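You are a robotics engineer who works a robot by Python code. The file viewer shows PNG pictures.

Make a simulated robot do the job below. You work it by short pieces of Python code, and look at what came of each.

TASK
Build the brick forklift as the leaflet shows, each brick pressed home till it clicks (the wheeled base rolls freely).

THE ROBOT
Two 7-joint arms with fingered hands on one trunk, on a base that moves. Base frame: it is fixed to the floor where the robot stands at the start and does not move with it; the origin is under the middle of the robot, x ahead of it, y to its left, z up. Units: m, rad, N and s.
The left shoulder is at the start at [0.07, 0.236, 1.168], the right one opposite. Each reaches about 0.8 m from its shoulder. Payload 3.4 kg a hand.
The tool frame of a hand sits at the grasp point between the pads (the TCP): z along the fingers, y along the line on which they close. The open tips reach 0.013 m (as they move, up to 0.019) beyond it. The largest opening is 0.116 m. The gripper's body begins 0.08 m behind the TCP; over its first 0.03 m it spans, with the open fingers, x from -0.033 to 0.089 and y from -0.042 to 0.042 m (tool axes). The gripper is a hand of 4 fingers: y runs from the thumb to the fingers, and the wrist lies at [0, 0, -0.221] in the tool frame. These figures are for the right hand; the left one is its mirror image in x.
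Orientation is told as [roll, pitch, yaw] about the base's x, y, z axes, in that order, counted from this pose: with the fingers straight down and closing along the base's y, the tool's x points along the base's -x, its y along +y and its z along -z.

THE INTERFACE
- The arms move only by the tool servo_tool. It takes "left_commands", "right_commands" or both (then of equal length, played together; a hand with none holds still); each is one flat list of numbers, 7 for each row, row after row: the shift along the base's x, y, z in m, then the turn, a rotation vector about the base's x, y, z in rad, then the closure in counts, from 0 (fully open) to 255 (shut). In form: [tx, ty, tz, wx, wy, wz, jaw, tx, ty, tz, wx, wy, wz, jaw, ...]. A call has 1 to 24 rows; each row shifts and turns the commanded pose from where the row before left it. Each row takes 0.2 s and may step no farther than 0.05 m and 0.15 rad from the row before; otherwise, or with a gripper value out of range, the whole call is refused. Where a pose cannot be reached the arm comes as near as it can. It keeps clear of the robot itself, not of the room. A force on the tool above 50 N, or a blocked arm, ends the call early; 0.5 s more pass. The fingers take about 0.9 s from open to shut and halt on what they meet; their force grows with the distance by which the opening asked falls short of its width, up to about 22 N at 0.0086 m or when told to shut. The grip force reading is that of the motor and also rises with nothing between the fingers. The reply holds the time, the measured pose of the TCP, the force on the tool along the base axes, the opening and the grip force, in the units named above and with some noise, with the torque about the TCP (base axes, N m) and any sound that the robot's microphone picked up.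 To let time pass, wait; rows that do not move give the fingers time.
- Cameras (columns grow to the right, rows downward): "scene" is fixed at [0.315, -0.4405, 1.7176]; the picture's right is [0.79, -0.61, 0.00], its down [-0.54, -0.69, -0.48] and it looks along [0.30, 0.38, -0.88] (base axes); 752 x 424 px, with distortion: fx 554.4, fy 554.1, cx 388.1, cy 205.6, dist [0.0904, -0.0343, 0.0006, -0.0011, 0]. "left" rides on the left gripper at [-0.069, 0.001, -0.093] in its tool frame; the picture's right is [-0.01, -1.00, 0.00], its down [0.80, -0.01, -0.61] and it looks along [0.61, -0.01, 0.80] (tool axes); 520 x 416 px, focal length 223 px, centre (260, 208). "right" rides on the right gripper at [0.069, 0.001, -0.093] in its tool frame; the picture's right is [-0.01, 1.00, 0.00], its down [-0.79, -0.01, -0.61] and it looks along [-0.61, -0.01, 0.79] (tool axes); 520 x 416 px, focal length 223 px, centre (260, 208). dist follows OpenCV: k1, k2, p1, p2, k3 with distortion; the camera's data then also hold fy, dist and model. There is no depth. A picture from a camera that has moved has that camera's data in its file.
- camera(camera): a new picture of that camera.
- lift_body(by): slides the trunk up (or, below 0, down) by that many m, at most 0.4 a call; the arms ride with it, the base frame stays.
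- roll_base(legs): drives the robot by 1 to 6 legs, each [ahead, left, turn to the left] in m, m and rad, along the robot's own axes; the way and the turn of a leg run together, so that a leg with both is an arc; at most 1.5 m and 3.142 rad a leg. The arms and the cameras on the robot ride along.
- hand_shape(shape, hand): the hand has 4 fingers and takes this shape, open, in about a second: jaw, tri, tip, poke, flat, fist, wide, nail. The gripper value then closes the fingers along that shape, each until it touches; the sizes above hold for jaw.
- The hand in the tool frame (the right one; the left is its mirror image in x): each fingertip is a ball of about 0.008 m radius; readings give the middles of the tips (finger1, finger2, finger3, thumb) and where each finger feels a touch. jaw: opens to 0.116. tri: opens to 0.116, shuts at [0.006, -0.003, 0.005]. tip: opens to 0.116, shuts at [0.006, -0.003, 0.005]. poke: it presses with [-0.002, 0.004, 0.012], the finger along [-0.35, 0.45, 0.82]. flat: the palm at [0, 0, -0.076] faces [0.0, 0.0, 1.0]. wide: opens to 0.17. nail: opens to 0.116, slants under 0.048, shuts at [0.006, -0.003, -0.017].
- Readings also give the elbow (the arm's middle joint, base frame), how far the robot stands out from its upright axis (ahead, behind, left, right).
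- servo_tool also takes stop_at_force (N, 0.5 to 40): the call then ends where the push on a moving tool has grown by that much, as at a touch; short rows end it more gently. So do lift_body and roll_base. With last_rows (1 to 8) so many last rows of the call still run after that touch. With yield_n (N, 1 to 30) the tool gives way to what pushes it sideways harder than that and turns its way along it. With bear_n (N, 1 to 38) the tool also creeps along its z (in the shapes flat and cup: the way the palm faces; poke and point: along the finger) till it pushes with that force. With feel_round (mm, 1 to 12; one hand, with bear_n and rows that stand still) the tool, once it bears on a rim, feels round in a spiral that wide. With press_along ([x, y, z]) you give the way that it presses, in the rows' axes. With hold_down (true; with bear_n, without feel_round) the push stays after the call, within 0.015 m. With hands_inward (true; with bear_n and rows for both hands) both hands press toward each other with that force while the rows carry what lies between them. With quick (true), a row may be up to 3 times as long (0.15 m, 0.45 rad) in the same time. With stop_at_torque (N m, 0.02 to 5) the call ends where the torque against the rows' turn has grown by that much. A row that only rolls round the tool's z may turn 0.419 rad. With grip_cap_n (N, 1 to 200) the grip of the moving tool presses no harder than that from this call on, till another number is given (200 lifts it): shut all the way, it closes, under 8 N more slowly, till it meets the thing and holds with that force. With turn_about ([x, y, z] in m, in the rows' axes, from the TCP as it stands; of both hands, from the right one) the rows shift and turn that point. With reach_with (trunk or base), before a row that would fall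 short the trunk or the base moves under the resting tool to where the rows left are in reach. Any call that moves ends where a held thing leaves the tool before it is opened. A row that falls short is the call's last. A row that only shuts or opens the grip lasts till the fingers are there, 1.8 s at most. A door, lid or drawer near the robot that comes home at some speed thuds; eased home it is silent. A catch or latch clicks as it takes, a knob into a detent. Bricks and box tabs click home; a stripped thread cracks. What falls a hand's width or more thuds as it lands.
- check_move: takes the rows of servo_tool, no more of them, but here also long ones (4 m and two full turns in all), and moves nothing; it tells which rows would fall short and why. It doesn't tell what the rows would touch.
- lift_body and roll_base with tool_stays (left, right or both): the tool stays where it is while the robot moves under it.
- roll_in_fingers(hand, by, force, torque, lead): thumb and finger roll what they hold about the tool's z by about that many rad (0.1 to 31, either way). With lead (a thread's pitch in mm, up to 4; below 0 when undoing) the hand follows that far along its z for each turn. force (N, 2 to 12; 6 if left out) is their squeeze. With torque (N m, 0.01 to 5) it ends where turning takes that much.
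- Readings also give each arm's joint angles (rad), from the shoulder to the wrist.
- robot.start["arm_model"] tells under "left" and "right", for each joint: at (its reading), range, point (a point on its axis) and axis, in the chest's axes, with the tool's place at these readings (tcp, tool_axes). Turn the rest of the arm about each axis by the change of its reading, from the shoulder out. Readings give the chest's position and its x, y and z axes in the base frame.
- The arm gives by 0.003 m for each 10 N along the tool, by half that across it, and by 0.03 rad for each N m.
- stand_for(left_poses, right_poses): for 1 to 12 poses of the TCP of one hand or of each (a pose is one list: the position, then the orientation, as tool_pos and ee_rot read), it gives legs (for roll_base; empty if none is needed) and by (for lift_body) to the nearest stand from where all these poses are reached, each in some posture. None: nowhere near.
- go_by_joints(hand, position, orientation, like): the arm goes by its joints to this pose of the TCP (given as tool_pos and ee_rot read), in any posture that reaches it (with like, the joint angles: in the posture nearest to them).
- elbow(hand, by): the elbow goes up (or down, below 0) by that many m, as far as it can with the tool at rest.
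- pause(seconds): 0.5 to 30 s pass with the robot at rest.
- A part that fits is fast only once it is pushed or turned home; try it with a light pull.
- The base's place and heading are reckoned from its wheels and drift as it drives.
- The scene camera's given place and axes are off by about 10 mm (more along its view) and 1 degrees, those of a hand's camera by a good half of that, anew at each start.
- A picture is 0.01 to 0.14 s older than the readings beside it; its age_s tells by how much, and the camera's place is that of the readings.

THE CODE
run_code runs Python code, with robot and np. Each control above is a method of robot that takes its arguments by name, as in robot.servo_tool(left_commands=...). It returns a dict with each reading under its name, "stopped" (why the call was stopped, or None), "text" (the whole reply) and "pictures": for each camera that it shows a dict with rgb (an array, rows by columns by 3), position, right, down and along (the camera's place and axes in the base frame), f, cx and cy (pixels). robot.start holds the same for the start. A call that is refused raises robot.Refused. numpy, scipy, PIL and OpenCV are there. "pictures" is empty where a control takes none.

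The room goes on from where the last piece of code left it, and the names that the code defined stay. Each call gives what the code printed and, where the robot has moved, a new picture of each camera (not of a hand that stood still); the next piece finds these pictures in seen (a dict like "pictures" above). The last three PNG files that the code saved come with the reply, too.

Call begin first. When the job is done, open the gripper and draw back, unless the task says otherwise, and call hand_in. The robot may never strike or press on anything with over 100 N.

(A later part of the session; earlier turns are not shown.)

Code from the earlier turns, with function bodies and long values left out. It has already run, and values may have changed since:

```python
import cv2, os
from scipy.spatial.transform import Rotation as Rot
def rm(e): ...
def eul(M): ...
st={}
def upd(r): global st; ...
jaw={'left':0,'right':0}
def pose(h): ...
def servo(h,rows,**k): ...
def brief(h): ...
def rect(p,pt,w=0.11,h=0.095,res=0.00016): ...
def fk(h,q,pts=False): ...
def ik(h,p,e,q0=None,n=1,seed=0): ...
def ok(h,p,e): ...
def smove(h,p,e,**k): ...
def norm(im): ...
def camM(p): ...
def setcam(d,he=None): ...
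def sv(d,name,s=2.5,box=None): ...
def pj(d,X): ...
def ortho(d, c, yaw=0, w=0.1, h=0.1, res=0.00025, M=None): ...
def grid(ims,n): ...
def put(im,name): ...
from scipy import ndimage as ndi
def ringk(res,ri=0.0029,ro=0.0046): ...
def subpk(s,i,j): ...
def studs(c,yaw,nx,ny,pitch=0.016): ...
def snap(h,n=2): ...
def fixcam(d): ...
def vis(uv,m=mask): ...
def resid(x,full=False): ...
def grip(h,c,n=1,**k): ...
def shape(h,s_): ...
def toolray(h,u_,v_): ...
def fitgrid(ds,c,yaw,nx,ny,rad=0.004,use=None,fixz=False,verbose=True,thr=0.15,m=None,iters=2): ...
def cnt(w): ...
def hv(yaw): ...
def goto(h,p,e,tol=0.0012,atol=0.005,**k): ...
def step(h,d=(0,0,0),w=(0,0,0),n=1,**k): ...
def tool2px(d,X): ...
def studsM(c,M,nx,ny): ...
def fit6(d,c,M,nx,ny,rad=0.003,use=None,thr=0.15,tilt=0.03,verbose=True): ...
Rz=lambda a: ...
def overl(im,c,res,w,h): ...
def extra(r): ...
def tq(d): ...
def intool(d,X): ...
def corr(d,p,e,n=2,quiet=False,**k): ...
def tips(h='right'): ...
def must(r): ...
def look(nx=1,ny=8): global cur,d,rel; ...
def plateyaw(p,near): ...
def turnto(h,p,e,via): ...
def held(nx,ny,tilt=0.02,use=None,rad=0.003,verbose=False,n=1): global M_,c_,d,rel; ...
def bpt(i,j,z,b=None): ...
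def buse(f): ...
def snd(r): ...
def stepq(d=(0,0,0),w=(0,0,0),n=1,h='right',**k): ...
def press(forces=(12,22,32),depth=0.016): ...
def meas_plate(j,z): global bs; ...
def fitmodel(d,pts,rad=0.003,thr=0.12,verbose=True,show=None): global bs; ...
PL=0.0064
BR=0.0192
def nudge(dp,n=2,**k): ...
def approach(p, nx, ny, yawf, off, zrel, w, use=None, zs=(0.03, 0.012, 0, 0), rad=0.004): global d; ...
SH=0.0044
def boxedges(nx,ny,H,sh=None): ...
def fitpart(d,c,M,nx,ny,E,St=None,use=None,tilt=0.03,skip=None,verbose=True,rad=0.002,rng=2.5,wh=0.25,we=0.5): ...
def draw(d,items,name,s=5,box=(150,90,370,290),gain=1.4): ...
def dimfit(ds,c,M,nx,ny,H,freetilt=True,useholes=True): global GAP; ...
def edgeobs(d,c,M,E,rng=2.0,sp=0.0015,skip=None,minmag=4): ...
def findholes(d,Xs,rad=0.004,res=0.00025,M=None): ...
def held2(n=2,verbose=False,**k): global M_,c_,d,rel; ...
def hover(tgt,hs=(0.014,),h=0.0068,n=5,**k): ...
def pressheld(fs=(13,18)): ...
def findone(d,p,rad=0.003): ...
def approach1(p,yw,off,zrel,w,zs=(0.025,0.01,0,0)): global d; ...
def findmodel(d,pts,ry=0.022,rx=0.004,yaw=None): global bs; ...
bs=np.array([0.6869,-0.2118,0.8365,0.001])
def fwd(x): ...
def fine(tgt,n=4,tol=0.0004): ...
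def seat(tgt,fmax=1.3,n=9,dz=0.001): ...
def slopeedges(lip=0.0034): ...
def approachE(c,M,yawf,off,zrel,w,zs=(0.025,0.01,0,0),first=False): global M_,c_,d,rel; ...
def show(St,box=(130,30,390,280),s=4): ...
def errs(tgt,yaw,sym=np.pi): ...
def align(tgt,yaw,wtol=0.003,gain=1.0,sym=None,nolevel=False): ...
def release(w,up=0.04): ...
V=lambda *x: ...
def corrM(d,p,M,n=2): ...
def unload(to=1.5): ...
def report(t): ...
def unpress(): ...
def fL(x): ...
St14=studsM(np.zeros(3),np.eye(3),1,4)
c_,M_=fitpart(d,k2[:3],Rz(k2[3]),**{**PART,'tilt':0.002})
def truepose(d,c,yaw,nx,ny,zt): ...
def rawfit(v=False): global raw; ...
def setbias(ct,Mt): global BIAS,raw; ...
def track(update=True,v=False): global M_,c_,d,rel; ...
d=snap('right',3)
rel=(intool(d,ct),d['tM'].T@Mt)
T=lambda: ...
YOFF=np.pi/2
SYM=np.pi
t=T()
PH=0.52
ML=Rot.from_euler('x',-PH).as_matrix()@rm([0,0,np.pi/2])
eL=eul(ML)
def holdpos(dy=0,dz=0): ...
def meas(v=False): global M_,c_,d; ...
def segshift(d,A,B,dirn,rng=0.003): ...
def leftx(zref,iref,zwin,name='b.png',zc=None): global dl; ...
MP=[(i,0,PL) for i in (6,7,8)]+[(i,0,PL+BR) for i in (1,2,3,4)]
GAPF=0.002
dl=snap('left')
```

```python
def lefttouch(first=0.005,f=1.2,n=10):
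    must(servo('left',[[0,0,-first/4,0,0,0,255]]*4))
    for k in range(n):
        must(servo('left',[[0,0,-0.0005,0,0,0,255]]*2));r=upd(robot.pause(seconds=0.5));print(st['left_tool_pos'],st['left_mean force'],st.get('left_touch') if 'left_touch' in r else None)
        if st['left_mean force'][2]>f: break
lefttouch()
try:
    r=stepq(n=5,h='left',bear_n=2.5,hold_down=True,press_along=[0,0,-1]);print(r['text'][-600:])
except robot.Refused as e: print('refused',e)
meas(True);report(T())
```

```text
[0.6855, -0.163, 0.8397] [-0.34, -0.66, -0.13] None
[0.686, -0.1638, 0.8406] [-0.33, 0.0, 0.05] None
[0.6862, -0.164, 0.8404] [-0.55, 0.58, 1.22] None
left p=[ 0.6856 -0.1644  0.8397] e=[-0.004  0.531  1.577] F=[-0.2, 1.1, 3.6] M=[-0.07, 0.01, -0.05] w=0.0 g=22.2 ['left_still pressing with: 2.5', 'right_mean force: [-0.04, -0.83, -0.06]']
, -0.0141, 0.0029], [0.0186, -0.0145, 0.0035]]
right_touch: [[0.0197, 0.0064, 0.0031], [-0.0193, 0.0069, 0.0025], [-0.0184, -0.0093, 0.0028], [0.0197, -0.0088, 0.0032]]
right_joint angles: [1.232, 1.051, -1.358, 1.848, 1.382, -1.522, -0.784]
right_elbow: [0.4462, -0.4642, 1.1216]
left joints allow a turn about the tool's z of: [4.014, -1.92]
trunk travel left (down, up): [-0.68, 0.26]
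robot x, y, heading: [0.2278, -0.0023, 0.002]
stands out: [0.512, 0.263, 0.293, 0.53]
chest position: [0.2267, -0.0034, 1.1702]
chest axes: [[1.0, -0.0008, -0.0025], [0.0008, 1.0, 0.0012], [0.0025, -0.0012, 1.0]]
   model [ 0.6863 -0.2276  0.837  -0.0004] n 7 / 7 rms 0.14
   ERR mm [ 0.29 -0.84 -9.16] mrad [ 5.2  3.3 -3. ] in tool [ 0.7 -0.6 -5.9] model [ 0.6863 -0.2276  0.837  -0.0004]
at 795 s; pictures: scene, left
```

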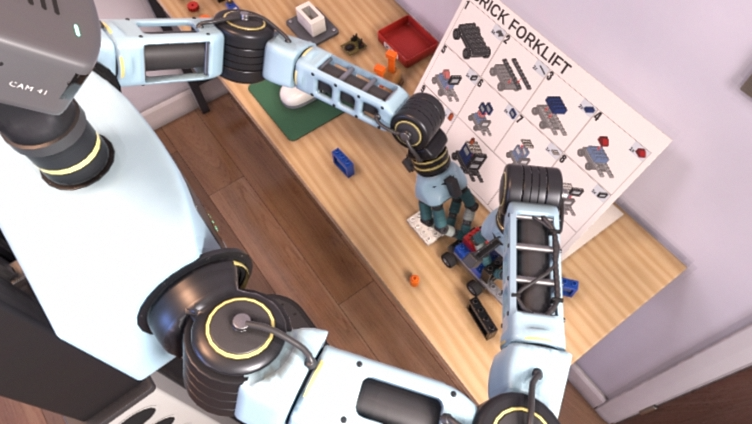

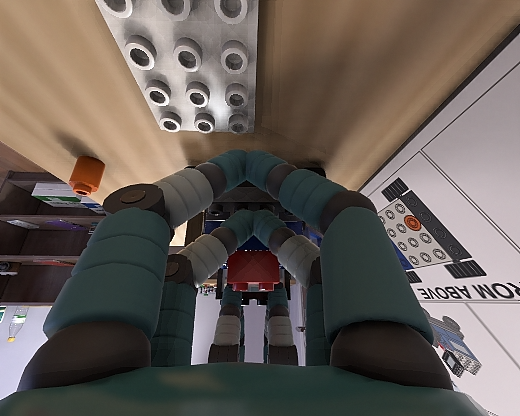

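```python
r=upd(robot.pause(seconds=1));print(extra(r),r.get('left_touch'),r.get('left_mean force'))
track(False,True);meas(True);report(T())
show(St14,(160,70,400,280),5)
```

```text
['left_still pressing with: 2.5', 'right_mean force: [-0.24, -1.12, 0.35]', 'right_touch: [[0.0193, 0.0064, 0.0038], [-0.0184, 0.006, 0.0029], [-0.0189, -0.009, 0.0031], [0.0192, -0.0088, 0.0028]]'] None [-0.69, 1.1, 3.1]
   holes 4 0.42 edges {'b0': (10, -0.01), 't1': (16, 0.1), 't3': (15, 0.22), 'v0': (21, -0.03), 'v3': (19, -0.05)}
   in tool [ 1.35 -0.68 -6.94] change [ 0.64 -0.11 -1.09] [  7.3 -12.4   3.7]
   model [ 0.6863 -0.2277  0.8372  0.0014] n 7 / 7 rms 0.17
   ERR mm [ 0.33 -0.93 -8.95] mrad [ 5.2  3.3 -1.3] in tool [ 0.7 -0.6 -5.9] model [ 0.6863 -0.2277  0.8372  0.0014]
at 796 s; pictures: scene, a.png
```

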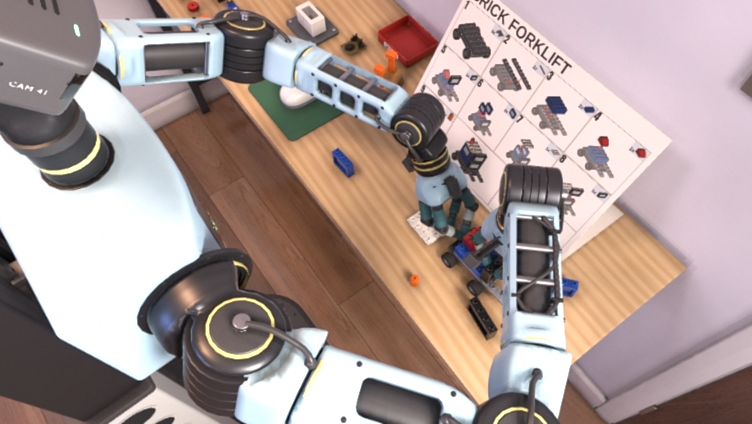

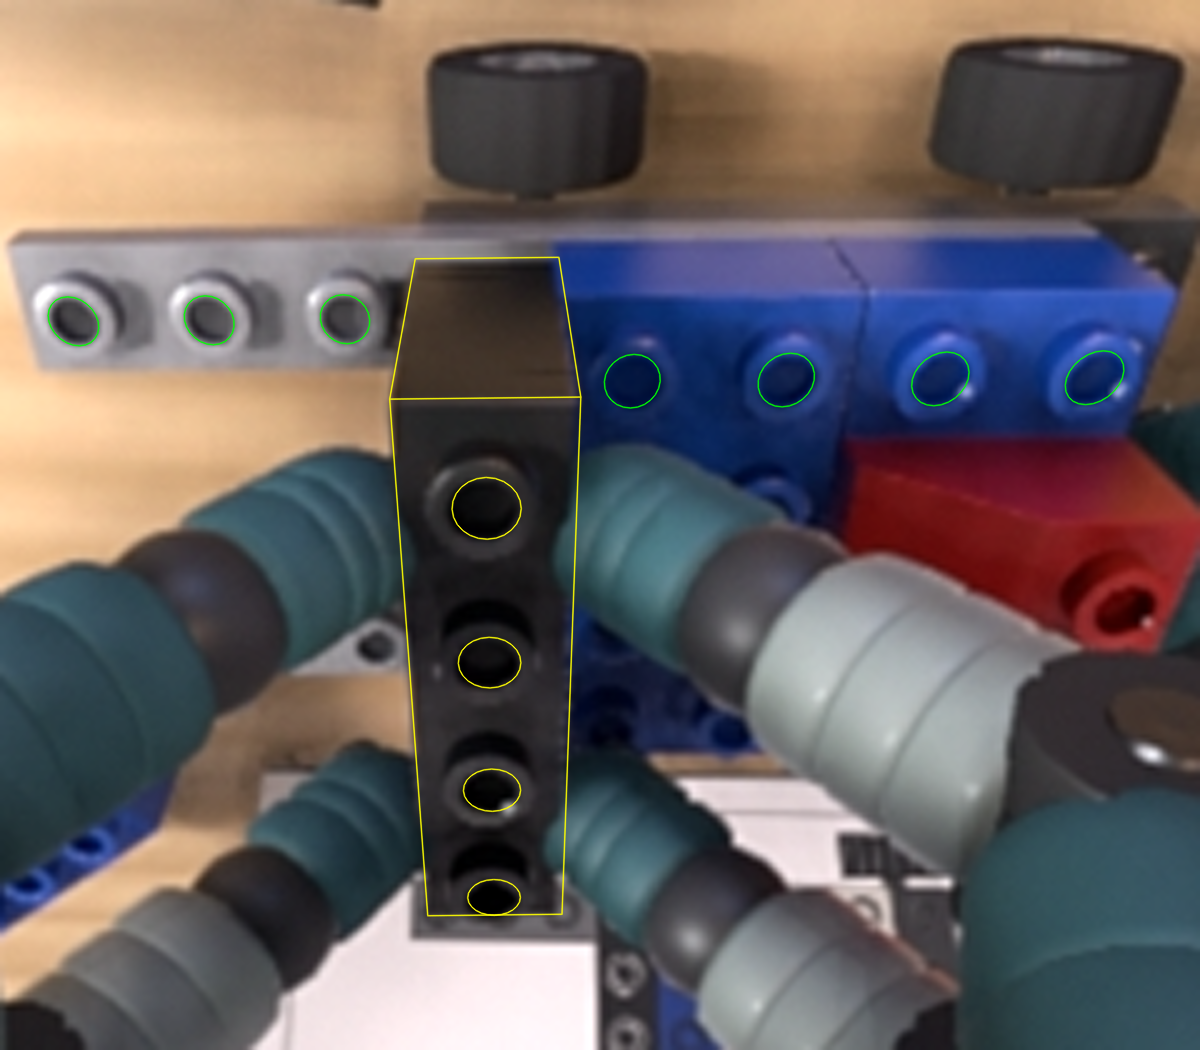

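```python
def lf(): return np.array(st.get('left_mean force',[0,0,0]))
for k in range(10):
    e,w=errs(T(),bs[3]+YOFF,SYM)
    F=nudge([e[0]*0.6 if e[2]<-0.0046 else 0,-0.0003 if st['right_mean force'][1]<-0.7 else 0,-0.0012 if e[2]<-0.006 else -0.0008]);meas();report(T());print('   left',lf())
    if F[2]>2.5: break
track(False,True)
```

```text
F [ 0.47 -0.79  0.35] M [-0.01, 0.02, -0.02] ['left_still pressing with: 2.5'] ['left_still pressing with: 2.5']
   ERR mm [ 0.29 -0.78 -8.51] mrad [ 5.2  3.3 -2.6] in tool [ 0.7 -0.6 -5.9] model [ 0.6862 -0.2283  0.8365  0.    ]
   left [-0.95  0.39  2.39]
F [-0.37 -0.5   0.26] M [-0.03, -0.03, -0.04] ['left_still pressing with: 2.5'] ['left_still pressing with: 2.5']
   ERR mm [ 0.27 -0.79 -6.82] mrad [ 5.2  3.3 -1.8] in tool [ 0.7 -0.6 -5.9] model [ 0.6859 -0.2289  0.8363  0.0008]
   left [-0.38  0.53  2.31]
F [-0.51 -1.09  0.1 ] M [-0.03, 0.03, -0.01] ['left_still pressing with: 2.5'] ['left_still pressing with: 2.5']
   ERR mm [-0.19 -0.9  -6.05] mrad [2.2 2.4 0. ] in tool [ 0.7 -0.6 -5.9] model [ 0.6867 -0.228   0.8364  0.0037]
   left [-0.39  1.46  2.57]
F [ 0.13 -1.08 -0.02] M [-0.02, -0.02, -0.02] ['left_still pressing with: 2.5'] ['left_still pressing with: 2.5']
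   ERR mm [-0.33 -0.82 -4.58] mrad [5.2 6.3 0.5] in tool [ 0.7 -0.6 -5.9] model [ 0.6859 -0.2281  0.8367  0.0051]
   left [-0.65  0.69  2.64]
F [-0.06 -0.26  0.5 ] M [0.02, 0.01, -0.02] ['left_still pressing with: 2.5'] ['left_still pressing with: 2.5']
   ERR mm [-0.42 -0.76 -3.87] mrad [5.2 6.3 0.3] in tool [ 0.7 -0.6 -5.9] model [ 0.6864 -0.2291  0.8359  0.005 ]
   left [-0.68  1.03  2.54]
F [-0.19 -0.34  0.3 ] M [-0.06, 0.01, -0.01] ['left_still pressing with: 2.5'] ['left_still pressing with: 2.5']
   ERR mm [-0.34 -0.5  -3.15] mrad [ 3.2  3.4 -0.1] in tool [ 0.7 -0.6 -5.9] model [ 0.6868 -0.2293  0.8371  0.0035]
   left [-0.82  0.8   1.97]
F [ 0.8  -0.77  2.88] M [-0.04, -0.01, -0.02] ['left_still pressing with: 2.5'] ['left_still pressing with: 2.5']
   ERR mm [-0.09 -0.7  -2.49] mrad [ 4.2  3.3 -0.1] in tool [ 0.7 -0.6 -5.9] model [ 0.6875 -0.2287  0.837   0.0036]
   left [-0.84  1.21  1.58]
   holes 4 0.46 edges {'b0': (10, -0.06), 't1': (16, 0.12), 't3': (16, 0.05), 'v0': (23, -0.05), 'v3': (15, 0.03)}
   in tool [ 1.51 -0.73 -7.28] change [ 0.81 -0.16 -1.43] [-1.6 -3.8 -1.3]
at 804 s; pictures: scene, right
```

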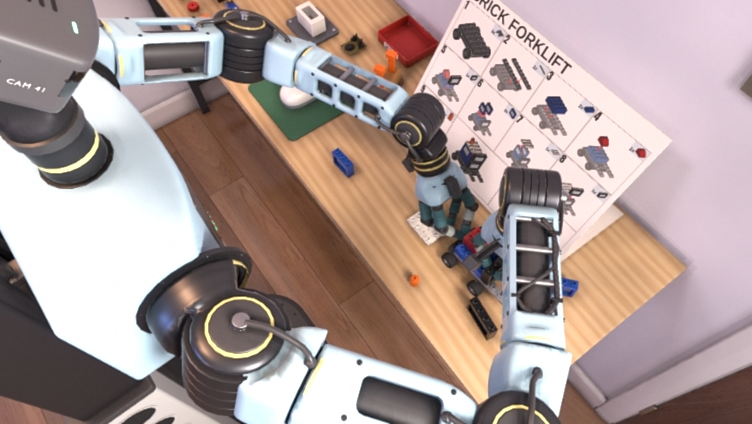

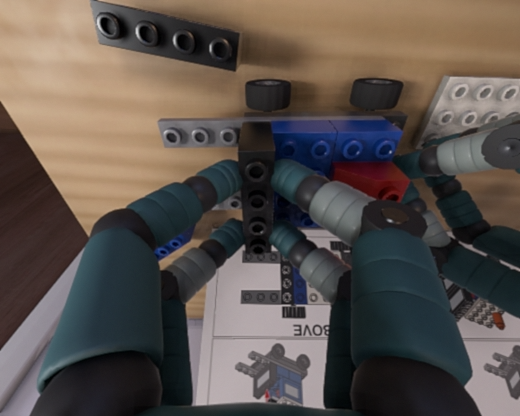

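```python
def pressheld(fs=(13,18)):
    for f in fs:
        r=stepq(n=8,bear_n=f);ck='click' in r['text']
        meas();report(T());track(False);print('   left',st['left_wrist_force'])
        if ck or r['stopped']: return ck
    return False
ck=pressheld((6,10,14));print(ck)
```

```text
right p=[ 0.688  -0.267   0.8765] e=[ 0.007 -0.015 -0.005] F=[0.8, -1.1, 5.1] M=[-0.05, -0.02, 0.02] w=0.0175 g=21.9 ['left_still pressing with: 2.5', 'right_mean force: [0.47, -0.8, 4.73]']
   ERR mm [-0.02 -0.8  -1.48] mrad [ 4.2  5.3 -0.5] in tool [ 0.7 -0.6 -5.9] model [ 0.6868 -0.2287  0.8369  0.0031]
   in tool [ 1.59 -0.77 -7.62] change [ 0.89 -0.2  -1.77] [ -3.4 -18.7  -4.7]
   left [0.8, 0.9, 0.8]
right p=[ 0.688  -0.2678  0.875 ] e=[ 0.007 -0.013 -0.005] F=[1.7, -2.0, 11.2] M=[-0.05, 0.07, -0.01] w=0.0178 g=22.2 ['left_still pressing with: 2.5', 'right_mean force: [1.0, -1.29, 6.98]', 'heard: click']
   ERR mm [-0.32 -0.42  1.27] mrad [ 4.2  3.3 -0.4] in tool [ 0.7 -0.6 -5.9] model [ 0.6871 -0.2285  0.8367  0.0033]
   in tool [ 1.58 -0.89 -8.21] change [ 0.88 -0.32 -2.36] [-15.5  -8.6  -2.3]
   left [0.4, 0.8, 2.2]
True
at 807 s; pictures: scene, right
```

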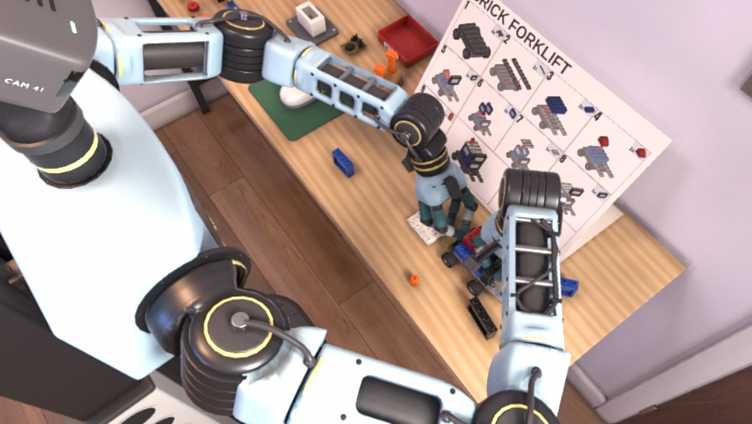

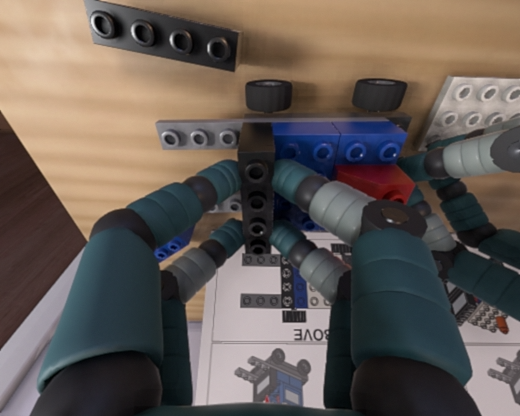

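```python
unload(1.0)
must(stepq([0,0.001,0.006],n=4,h='left'));must(stepq([0,0.04,0.05],n=5,h='left'))
must(stepq([0,0.010,0],n=10))
release(0.028,0.04)
d=snap('right');findmodel(d,MP,ry=0.016)
c_,M_=fit6(d,T(),Rz(bs[3]+np.pi/2),1,4);print('window minus home',(c_-T())*1000)
grip('left',0);dl=snap('left');sv(dl,'b.png',4,(140,100,380,340))
```

```text
F [0.94, -1.36, -0.07]
left p=[ 0.6869 -0.1621  0.8457] e=[0.    0.525 1.581] F=[-0.7, -1.3, -0.2] M=[0.02, 0.0, -0.01] w=0.0 g=21.8 []
left p=[ 0.6872 -0.1235  0.8935] e=[-0.002  0.527  1.579] F=[0.1, -0.1, 0.1] M=[-0.01, 0.02, 0.0] w=0.0 g=21.7 []
right p=[ 0.6891 -0.256   0.8748] e=[ 0.011 -0.01  -0.005] F=[2.3, 0.7, 3.0] M=[0.01, 0.02, 0.01] w=0.0179 g=22.4 []
right p=[ 0.6887 -0.2557  0.8752] e=[ 0.011 -0.01  -0.005] F=[0.9, 0.2, 0.1] M=[0.0, 0.0, -0.01] w=0.0179 g=22.2 []
right p=[ 0.6888 -0.2556  0.8753] e=[ 0.011 -0.01  -0.005] F=[1.6, -0.2, 0.7] M=[0.01, -0.01, -0.01] w=0.0191 g=1.8 ['right_mean force: [1.03, 0.1, 0.78]']
right p=[ 0.6874 -0.2573  0.916 ] e=[ 0.011 -0.01  -0.005] F=[-0.6, 0.2, -0.7] M=[0.01, -0.01, 0.03] w=0.0301 g=0.1 []
   shift [-1.6 16. ] score 0.34448653 next 0.30303335
   model [ 0.6854 -0.2116  0.8366  0.0072] n 7 / 7 rms 0.13
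fit6 [ 0.6862 -0.2515  0.8806] [-0.0198  0.      1.581 ] n 4 rms 0.14 in tool [0.0016 0.0055 0.0354]
window minus home [ 0.5454  0.1203 -0.7464]
at 827 s; pictures: scene, right, left, b.png
```

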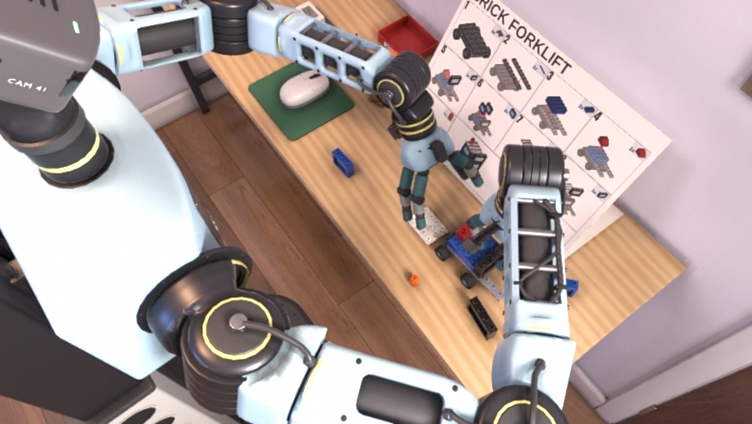

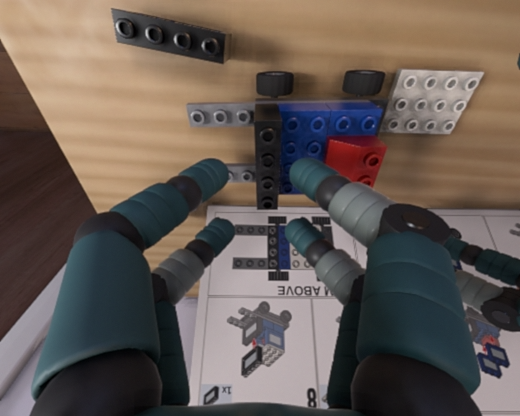

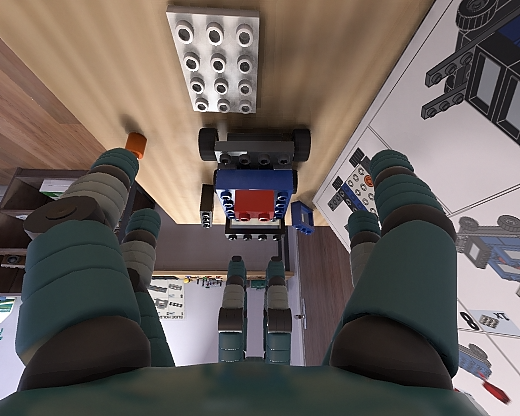

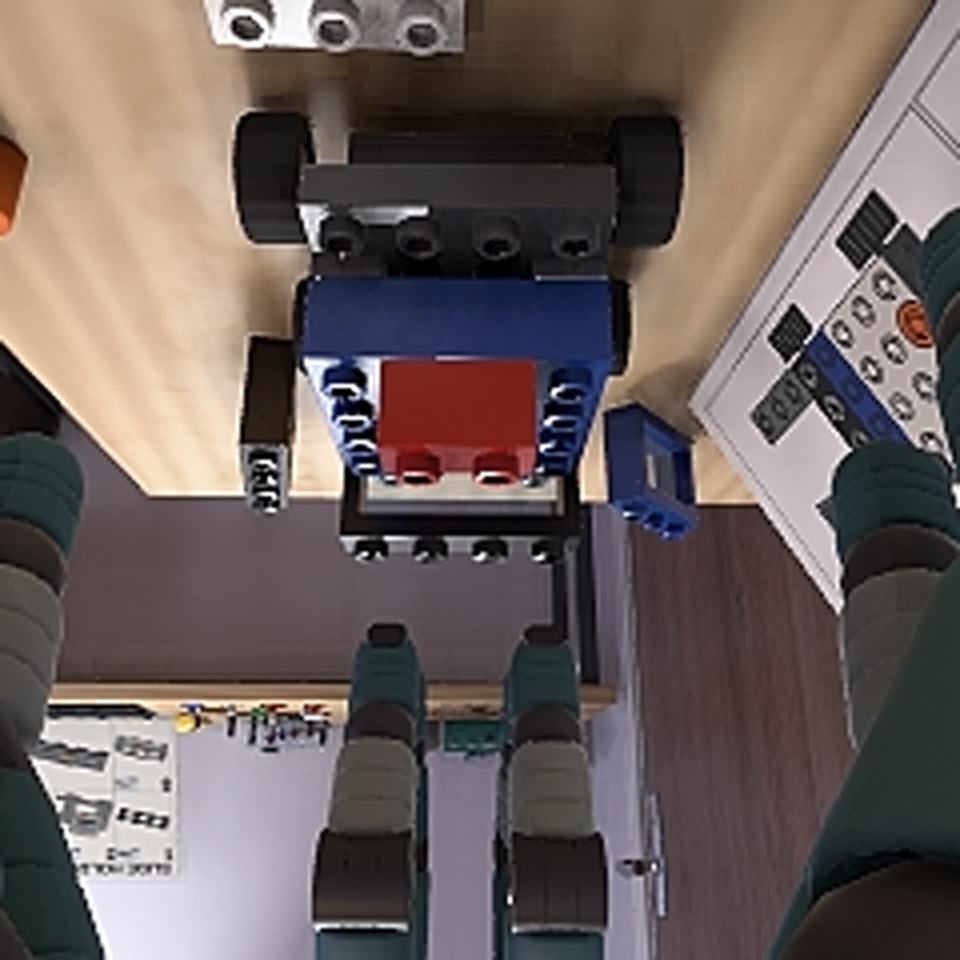

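```python
import inspect
print(brief('left'));print(brief('right'))
pl,_=pose('left')
must(smove('left',[pl[0],pl[1]+0.03,1.0],eL))
must(smove('left',[0.62,0.33,1.03],eL))
```

```text
left p=[ 0.687  -0.1235  0.8934] e=[0.    0.527 1.579] F=[-0.7, -0.5, -0.3] M=[0.02, -0.01, 0.01] w=0.1156 g=0.1
right p=[ 0.6875 -0.2574  0.9159] e=[ 0.011 -0.01  -0.005] F=[0.2, 0.4, 0.2] M=[-0.03, 0.01, -0.02] w=0.0301 g=0.1
left p=[ 0.6871 -0.0931  1.001 ] e=[-0.003  0.526  1.571] F=[0.6, -0.3, -1.0] M=[0.01, -0.01, 0.01] w=0.1157 g=0.2 []
left p=[0.6215 0.3315 1.0298] e=[-0.003  0.514  1.564] F=[0.9, 0.1, -0.4] M=[-0.03, -0.02, -0.01] w=0.1157 g=0.1 []
at 831 s; pictures: scene, left
```

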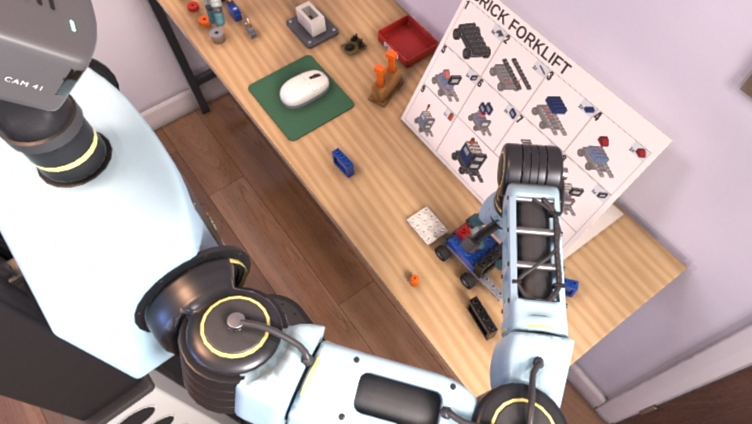

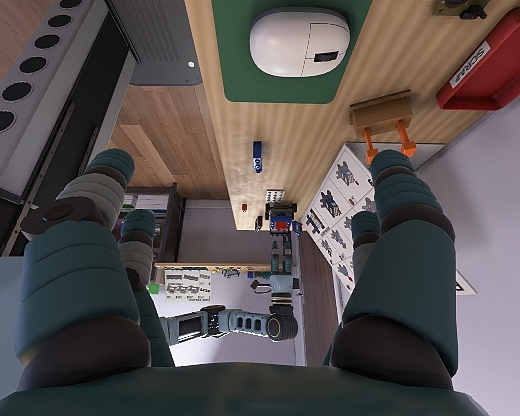

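```python
must(smove('right',[0.67,-0.25,0.97],[0,0,0]))
must(smove('right',[0.63,-0.05,0.97],[0,0,-1.535]))
jaw['right']=cnt(0.028)
must(smove('right',[0.6195,0.0808,0.89],[0,0,-1.535]));upd(robot.pause(seconds=0.5))
d=snap('right',3)
w2=fitgrid(d,[0.6195,0.0808,0.842],1.607-np.pi/2,1,3,rad=0.004)
PART=dict(nx=1,ny=3,E=boxedges(1,3,2*BR),wh=0.3,we=0.4,tilt=0.03,skip=('t2','t0'));HB=2*BR+SH
St13=studsM(np.zeros(3),np.eye(3),1,3)
draw(d,[(w2[:3],Rz(w2[3]),PART['E'],St13,(255,255,0))],'a.png',5,(170,110,350,290))
```

```text
right p=[ 0.6699 -0.2511  0.9674] e=[0.    0.005 0.003] F=[-0.3, -0.7, 0.5] M=[0.02, 0.02, 0.01] w=0.0301 g=0.0 []
right p=[ 0.6299 -0.0502  0.9708] e=[-0.005 -0.005 -1.539] F=[0.1, 0.4, 1.1] M=[0.02, 0.03, 0.0] w=0.0301 g=0.0 []
right p=[0.62   0.0799 0.8891] e=[ 0.    -0.001 -1.532] F=[-0.4, -0.3, 0.2] M=[0.0, -0.03, -0.01] w=0.0301 g=0.2 []
fit [0.6197 0.0802 0.8417 0.0381] n [3] rms px 0.03
at 838 s; pictures: scene, right, a.png
```

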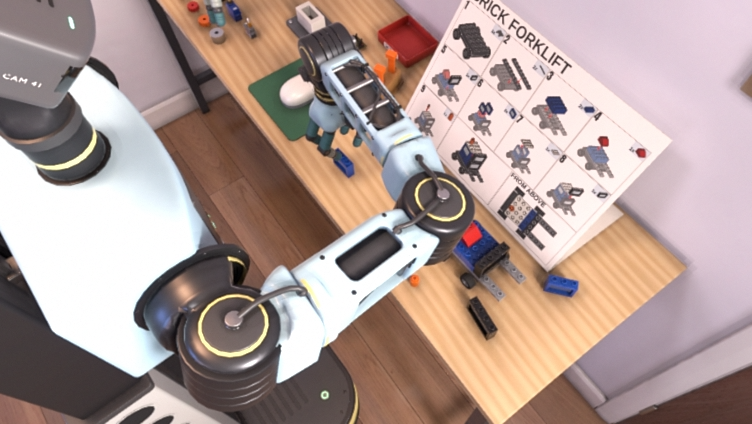

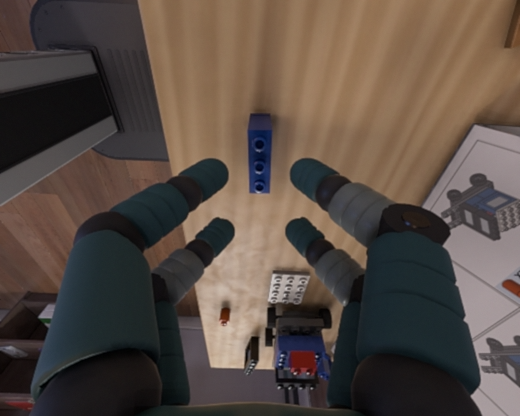

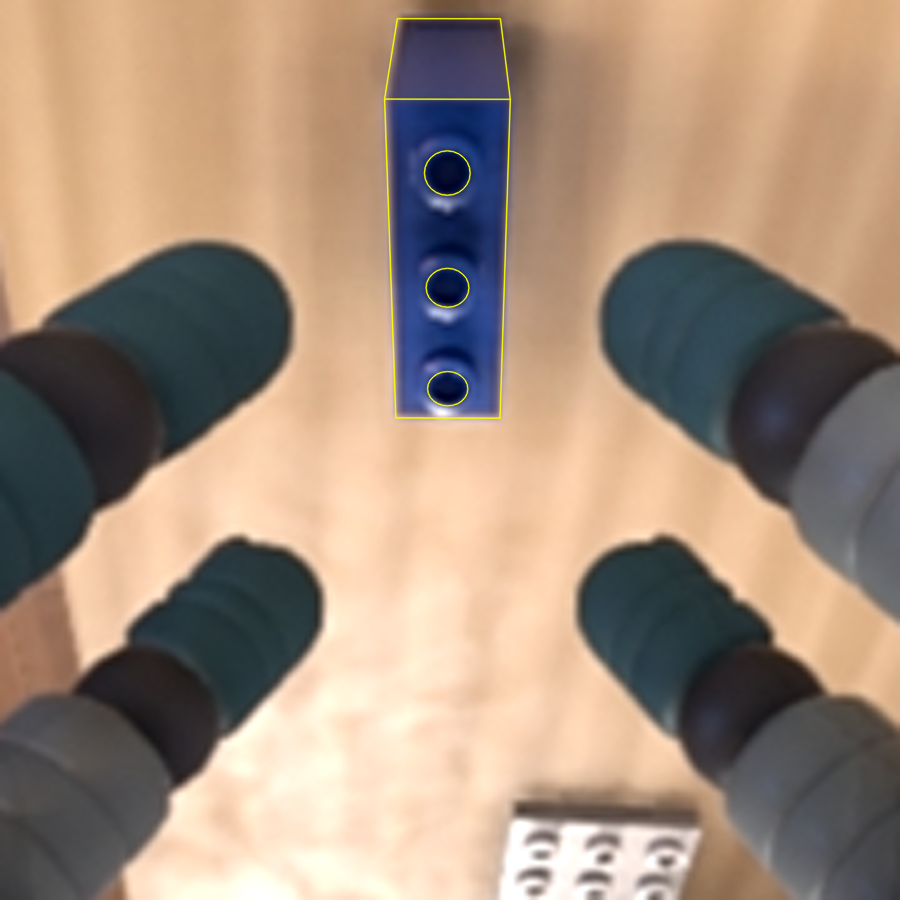

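```python
ZW=0.842
approachE(w2[:3],Rz(w2[3]),lambda y:y-np.pi/2,0,-0.004,0.028)
ct,Mt=truepose(d,c_,np.arctan2(M_[1,0],M_[0,0]),1,3,ZW)
print(ct,c_,np.arctan2(Mt[1,0],Mt[0,0]),np.arctan2(M_[1,0],M_[0,0]))
draw(d,[(c_,M_,PART['E'],St13,(255,255,0))],'a.png',5,(170,110,350,290))
```

```text
[0.6192 0.0797 0.8414] in tool [-1.33 -0.32 20.98] dyaw 0.0042 [0.8, 0.3, 0.1]
    [0.6192 0.0808 0.8408] in tool [-0.94  1.12  6.64] dyaw -0.005 [1.2, 0.1, -0.6]
    [0.6192 0.0799 0.8426] in tool [ 0.9  -0.49 -5.44] dyaw 0.002 [-0.7, 0.2, 0.5]
    [0.6192 0.0797 0.8425] in tool [-0.34  0.07 -3.9 ] dyaw 0.0014 [-0.3, 0.3, 0.0]
fit [0.6193 0.0797 0.8426 0.041 ] n [3] rms px 0.06
   true z 0.842 diff 0.5736429008138533
[0.6193 0.0797 0.8426] [0.6192 0.0797 0.8425] 0.04096807807025487 0.03220509217001958
at 844 s; pictures: scene, right, a.png
```

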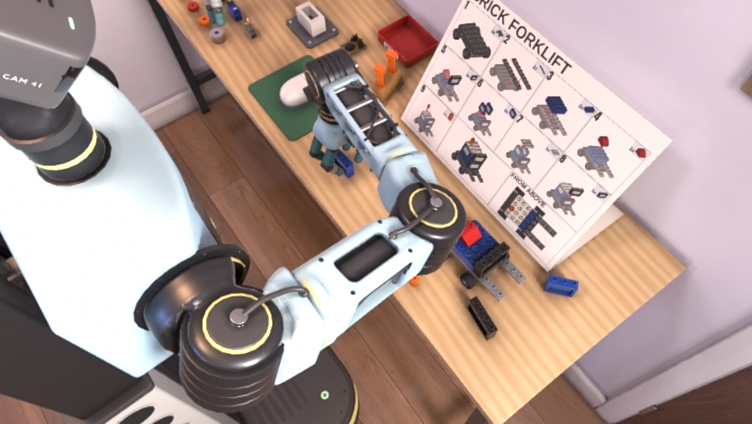

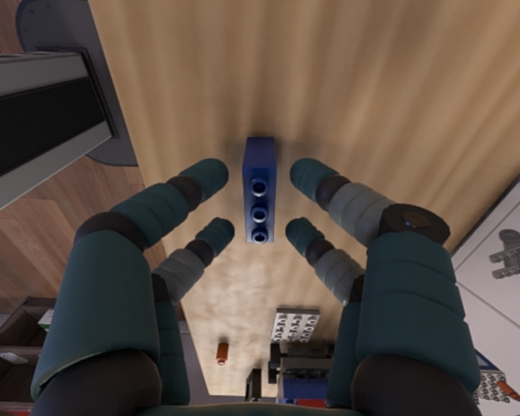

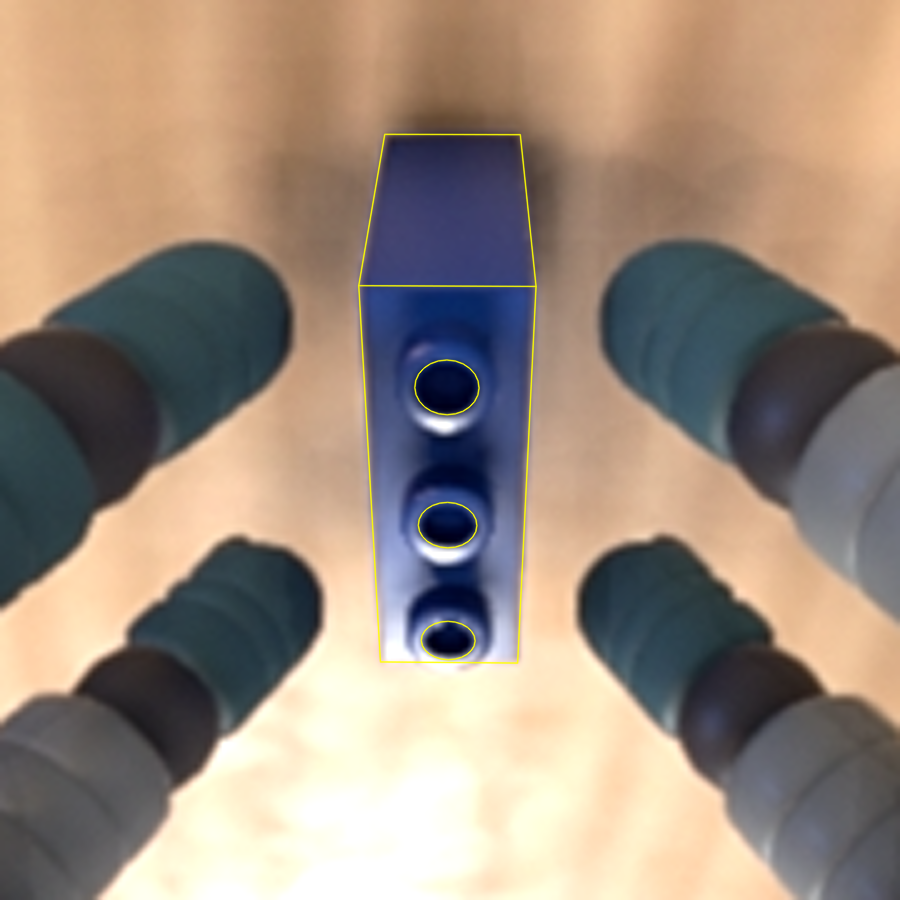

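```python
Mt=Rz(0.037);setbias(ct,Mt);rel=(intool(d,ct),d['tM'].T@Mt)
jaw['right']=255
r=stepq(n=8,grip_cap_n=4);track()
r=stepq(n=4,grip_cap_n=200);track();print(tips())
must(stepq([0,0,0.02],n=5));track()
print(Rot.from_matrix(rel[1]).as_euler('xyz'))
draw(d,[(c_,M_,PART['E'],St13,(255,255,0))],'a.png',5,(170,110,350,290))
```

```text
bias [0.0351 0.1394 0.1703] [-7.368   2.3979  4.0538]
right p=[0.62   0.0791 0.8381] e=[-0.007 -0.004 -1.54 ] F=[0.1, 0.1, 0.2] M=[0.01, -0.01, 0.0] w=0.0136 g=3.6 ['right_mean force: [0.06, -0.03, 0.11]']
   in tool [-0.93 -1.23 -3.77] change [-0.56 -1.32  0.16] [-24.4   9.5   9.2]
right p=[0.62   0.0791 0.8381] e=[-0.007 -0.004 -1.54 ] F=[-0.1, 0.2, -0.1] M=[0.01, 0.04, 0.01] w=0.0137 g=22.1 ['right_mean force: [-0.16, -0.1, -0.39]']
   in tool [-1.24 -0.12 -4.28] change [-0.32  1.1  -0.51] [42.1 12.6  0.1]
tips y [ 11.7  12.3 -12.4 -12.5] z [3.6 3.9 4.4 3.2]
right p=[0.6214 0.0811 0.8581] e=[-0.007 -0.004 -1.54 ] F=[-0.5, -1.0, -0.8] M=[-0.02, 0.01, 0.02] w=0.0137 g=21.9 []
   in tool [-1.66 -0.09 -3.8 ] change [-0.42  0.04  0.48] [ 5.3  6.  -0.7]
[-3.1097 -0.016   1.5734]
at 849 s; pictures: scene, right, a.png
```

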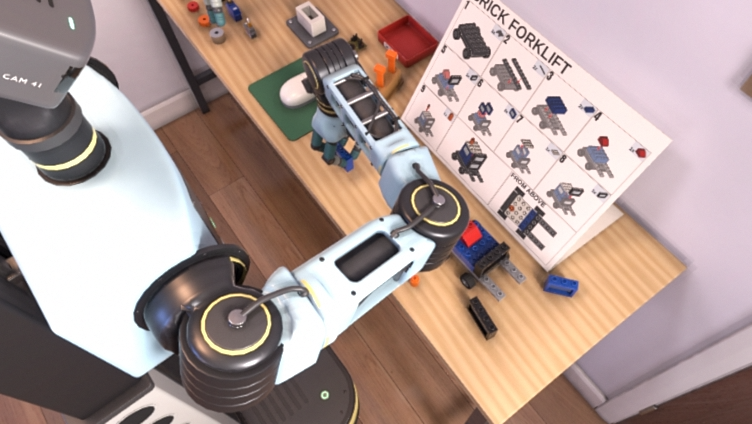

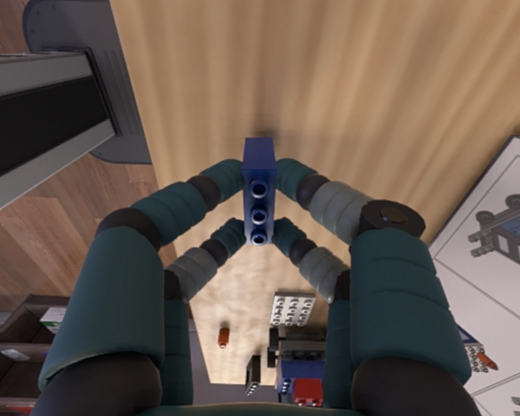

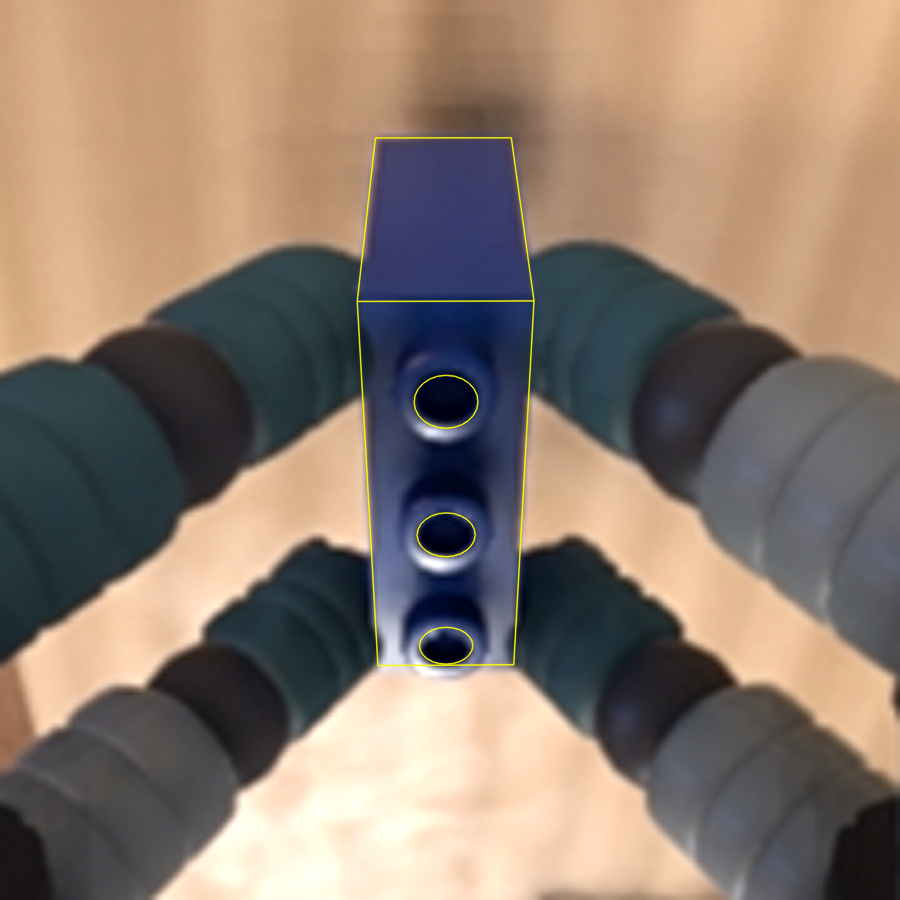

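```python
T=lambda:bpt(2,0,PL+3*BR);YOFF=0;SYM=np.pi
t=T()
must(smove('right',[0.621,0.08,0.95],[0,0,-1.55]))
must(smove('right',[t[0],t[1],0.95],[0,0,-1.564]))
must(smove('right',[t[0]-0.003,t[1],0.93],[0,0,-1.564]));upd(robot.pause(seconds=0.5))
track()
cand=[(0,j,0) for j in range(4)]+[(1,1,PL+2*BR),(1,2,PL+2*BR)]+[(i,j,PL+BR) for i in (1,2,3,4) for j in (0,3)]+[(i,j,PL+BR) for i in (3,4) for j in (1,2)]+[(5,j,PL+2*BR) for j in range(4)]
MP=cand;show(St13,(170,100,390,300),5)
```

```text
right p=[0.6205 0.0805 0.9504] e=[ 0.007 -0.002 -1.549] F=[-0.1, -0.3, -0.6] M=[-0.02, 0.0, -0.02] w=0.0137 g=21.8 ['right_touch: [[0.0194, 0.0082, 0.0039], [-0.0189, 0.0069, 0.0042], [-0.0191, -0.0076, 0.0048], [0.0194, -0.0072, 0.0035]]']
right p=[ 0.6609 -0.2032  0.9499] e=[ 0.     0.003 -1.566] F=[0.3, -0.5, 0.0] M=[-0.01, 0.01, 0.03] w=0.0137 g=21.9 ['right_touch: [[0.0196, 0.0079, 0.0034], [-0.0181, 0.0067, 0.0047], [-0.0191, -0.0083, 0.0038], [0.0191, -0.0082, 0.0032]]']
right p=[ 0.6589 -0.2047  0.9302] e=[ 0.     0.001 -1.566] F=[0.0, 0.6, -0.5] M=[-0.01, 0.03, -0.02] w=0.0137 g=22.2 ['right_touch: [[0.019, 0.0077, 0.0038], [-0.0194, 0.0073, 0.0047], [-0.019, -0.0082, 0.004], [0.0187, -0.0079, 0.0034]]']
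   in tool [-1.49  0.01 -3.18] change [0.18 0.1  0.62] [-1.3 -6.6 -0.4]
at 853 s; pictures: scene, right, a.png
```

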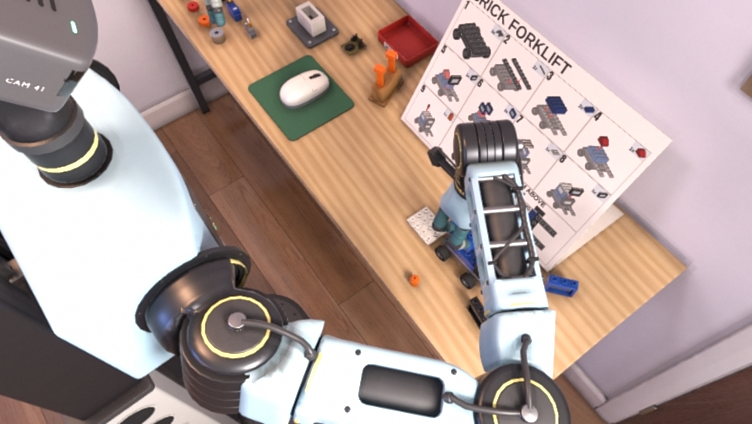

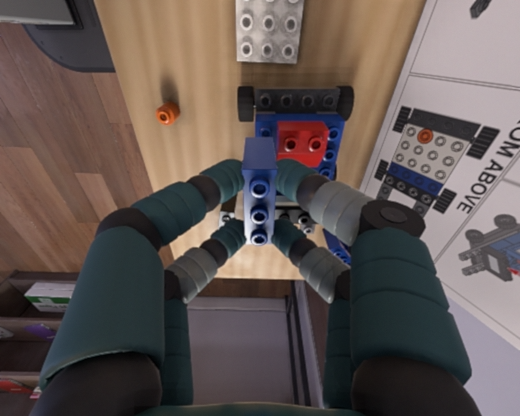

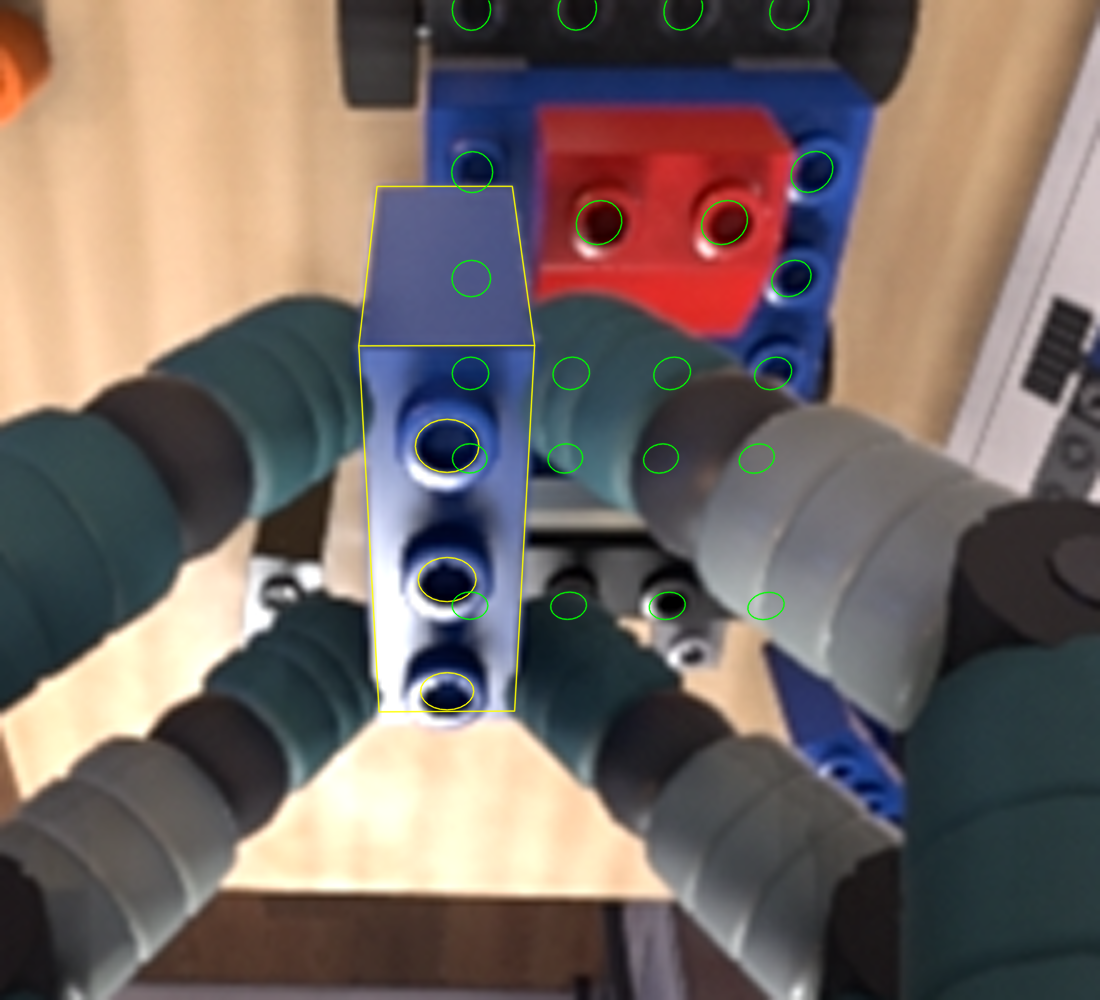

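```python
MP=[(0,j,0) for j in range(4)]+[(1,1,PL+2*BR),(1,2,PL+2*BR),(1,3,PL+BR),(2,3,PL+BR)]
meas(True);report(T())
align(T()+V(-0.0025,0,0.025),bs[3]);meas();report(T())
align(T()+V(-0.0025,0,0.016),bs[3]);meas();report(T())
align(T()+V(-0.002,0,0.0085),bs[3]);meas(True);report(T());track(False,True)
show(St13,(190,70,370,260),5)
```

```text
model [ 0.6859 -0.2112  0.8374  0.0029] n 8 / 8 rms 0.25
   ERR mm [  4.24   0.48 -31.32] mrad [-26.2 -14.7   0.7] in tool [-1.5  0.  -3.2] model [ 0.6859 -0.2112  0.8374  0.0029]
   ERR mm [  2.48   1.38 -24.98] mrad [ 1.7 -4.5 -0.9] in tool [-1.5  0.  -3.2] model [ 0.6861 -0.2111  0.8377  0.0034]
   ERR mm [  2.28   0.88 -14.97] mrad [ 2.6  7.5 -0.9] in tool [-1.5  0.  -3.2] model [ 0.6854 -0.2113  0.837   0.0017]
   model [ 0.6853 -0.2112  0.8375  0.0039] n 7 / 8 rms 0.22
   ERR mm [ 2.82 -0.52 -9.48] mrad [ 2.7 -8.5  0.7] in tool [-1.5  0.  -3.2] model [ 0.6853 -0.2112  0.8375  0.0039]
   holes 3 0.93 edges {'b2': (10, 0.04), 't1': (28, 0.14), 't3': (28, 0.1), 'v1': (25, -0.19), 'v2': (25, 0.11)}
   in tool [-1.74 -0.08 -2.77] change [-0.25 -0.09  0.41] [2.7 0.9 4.1]
at 857 s; pictures: scene, right, a.png
```

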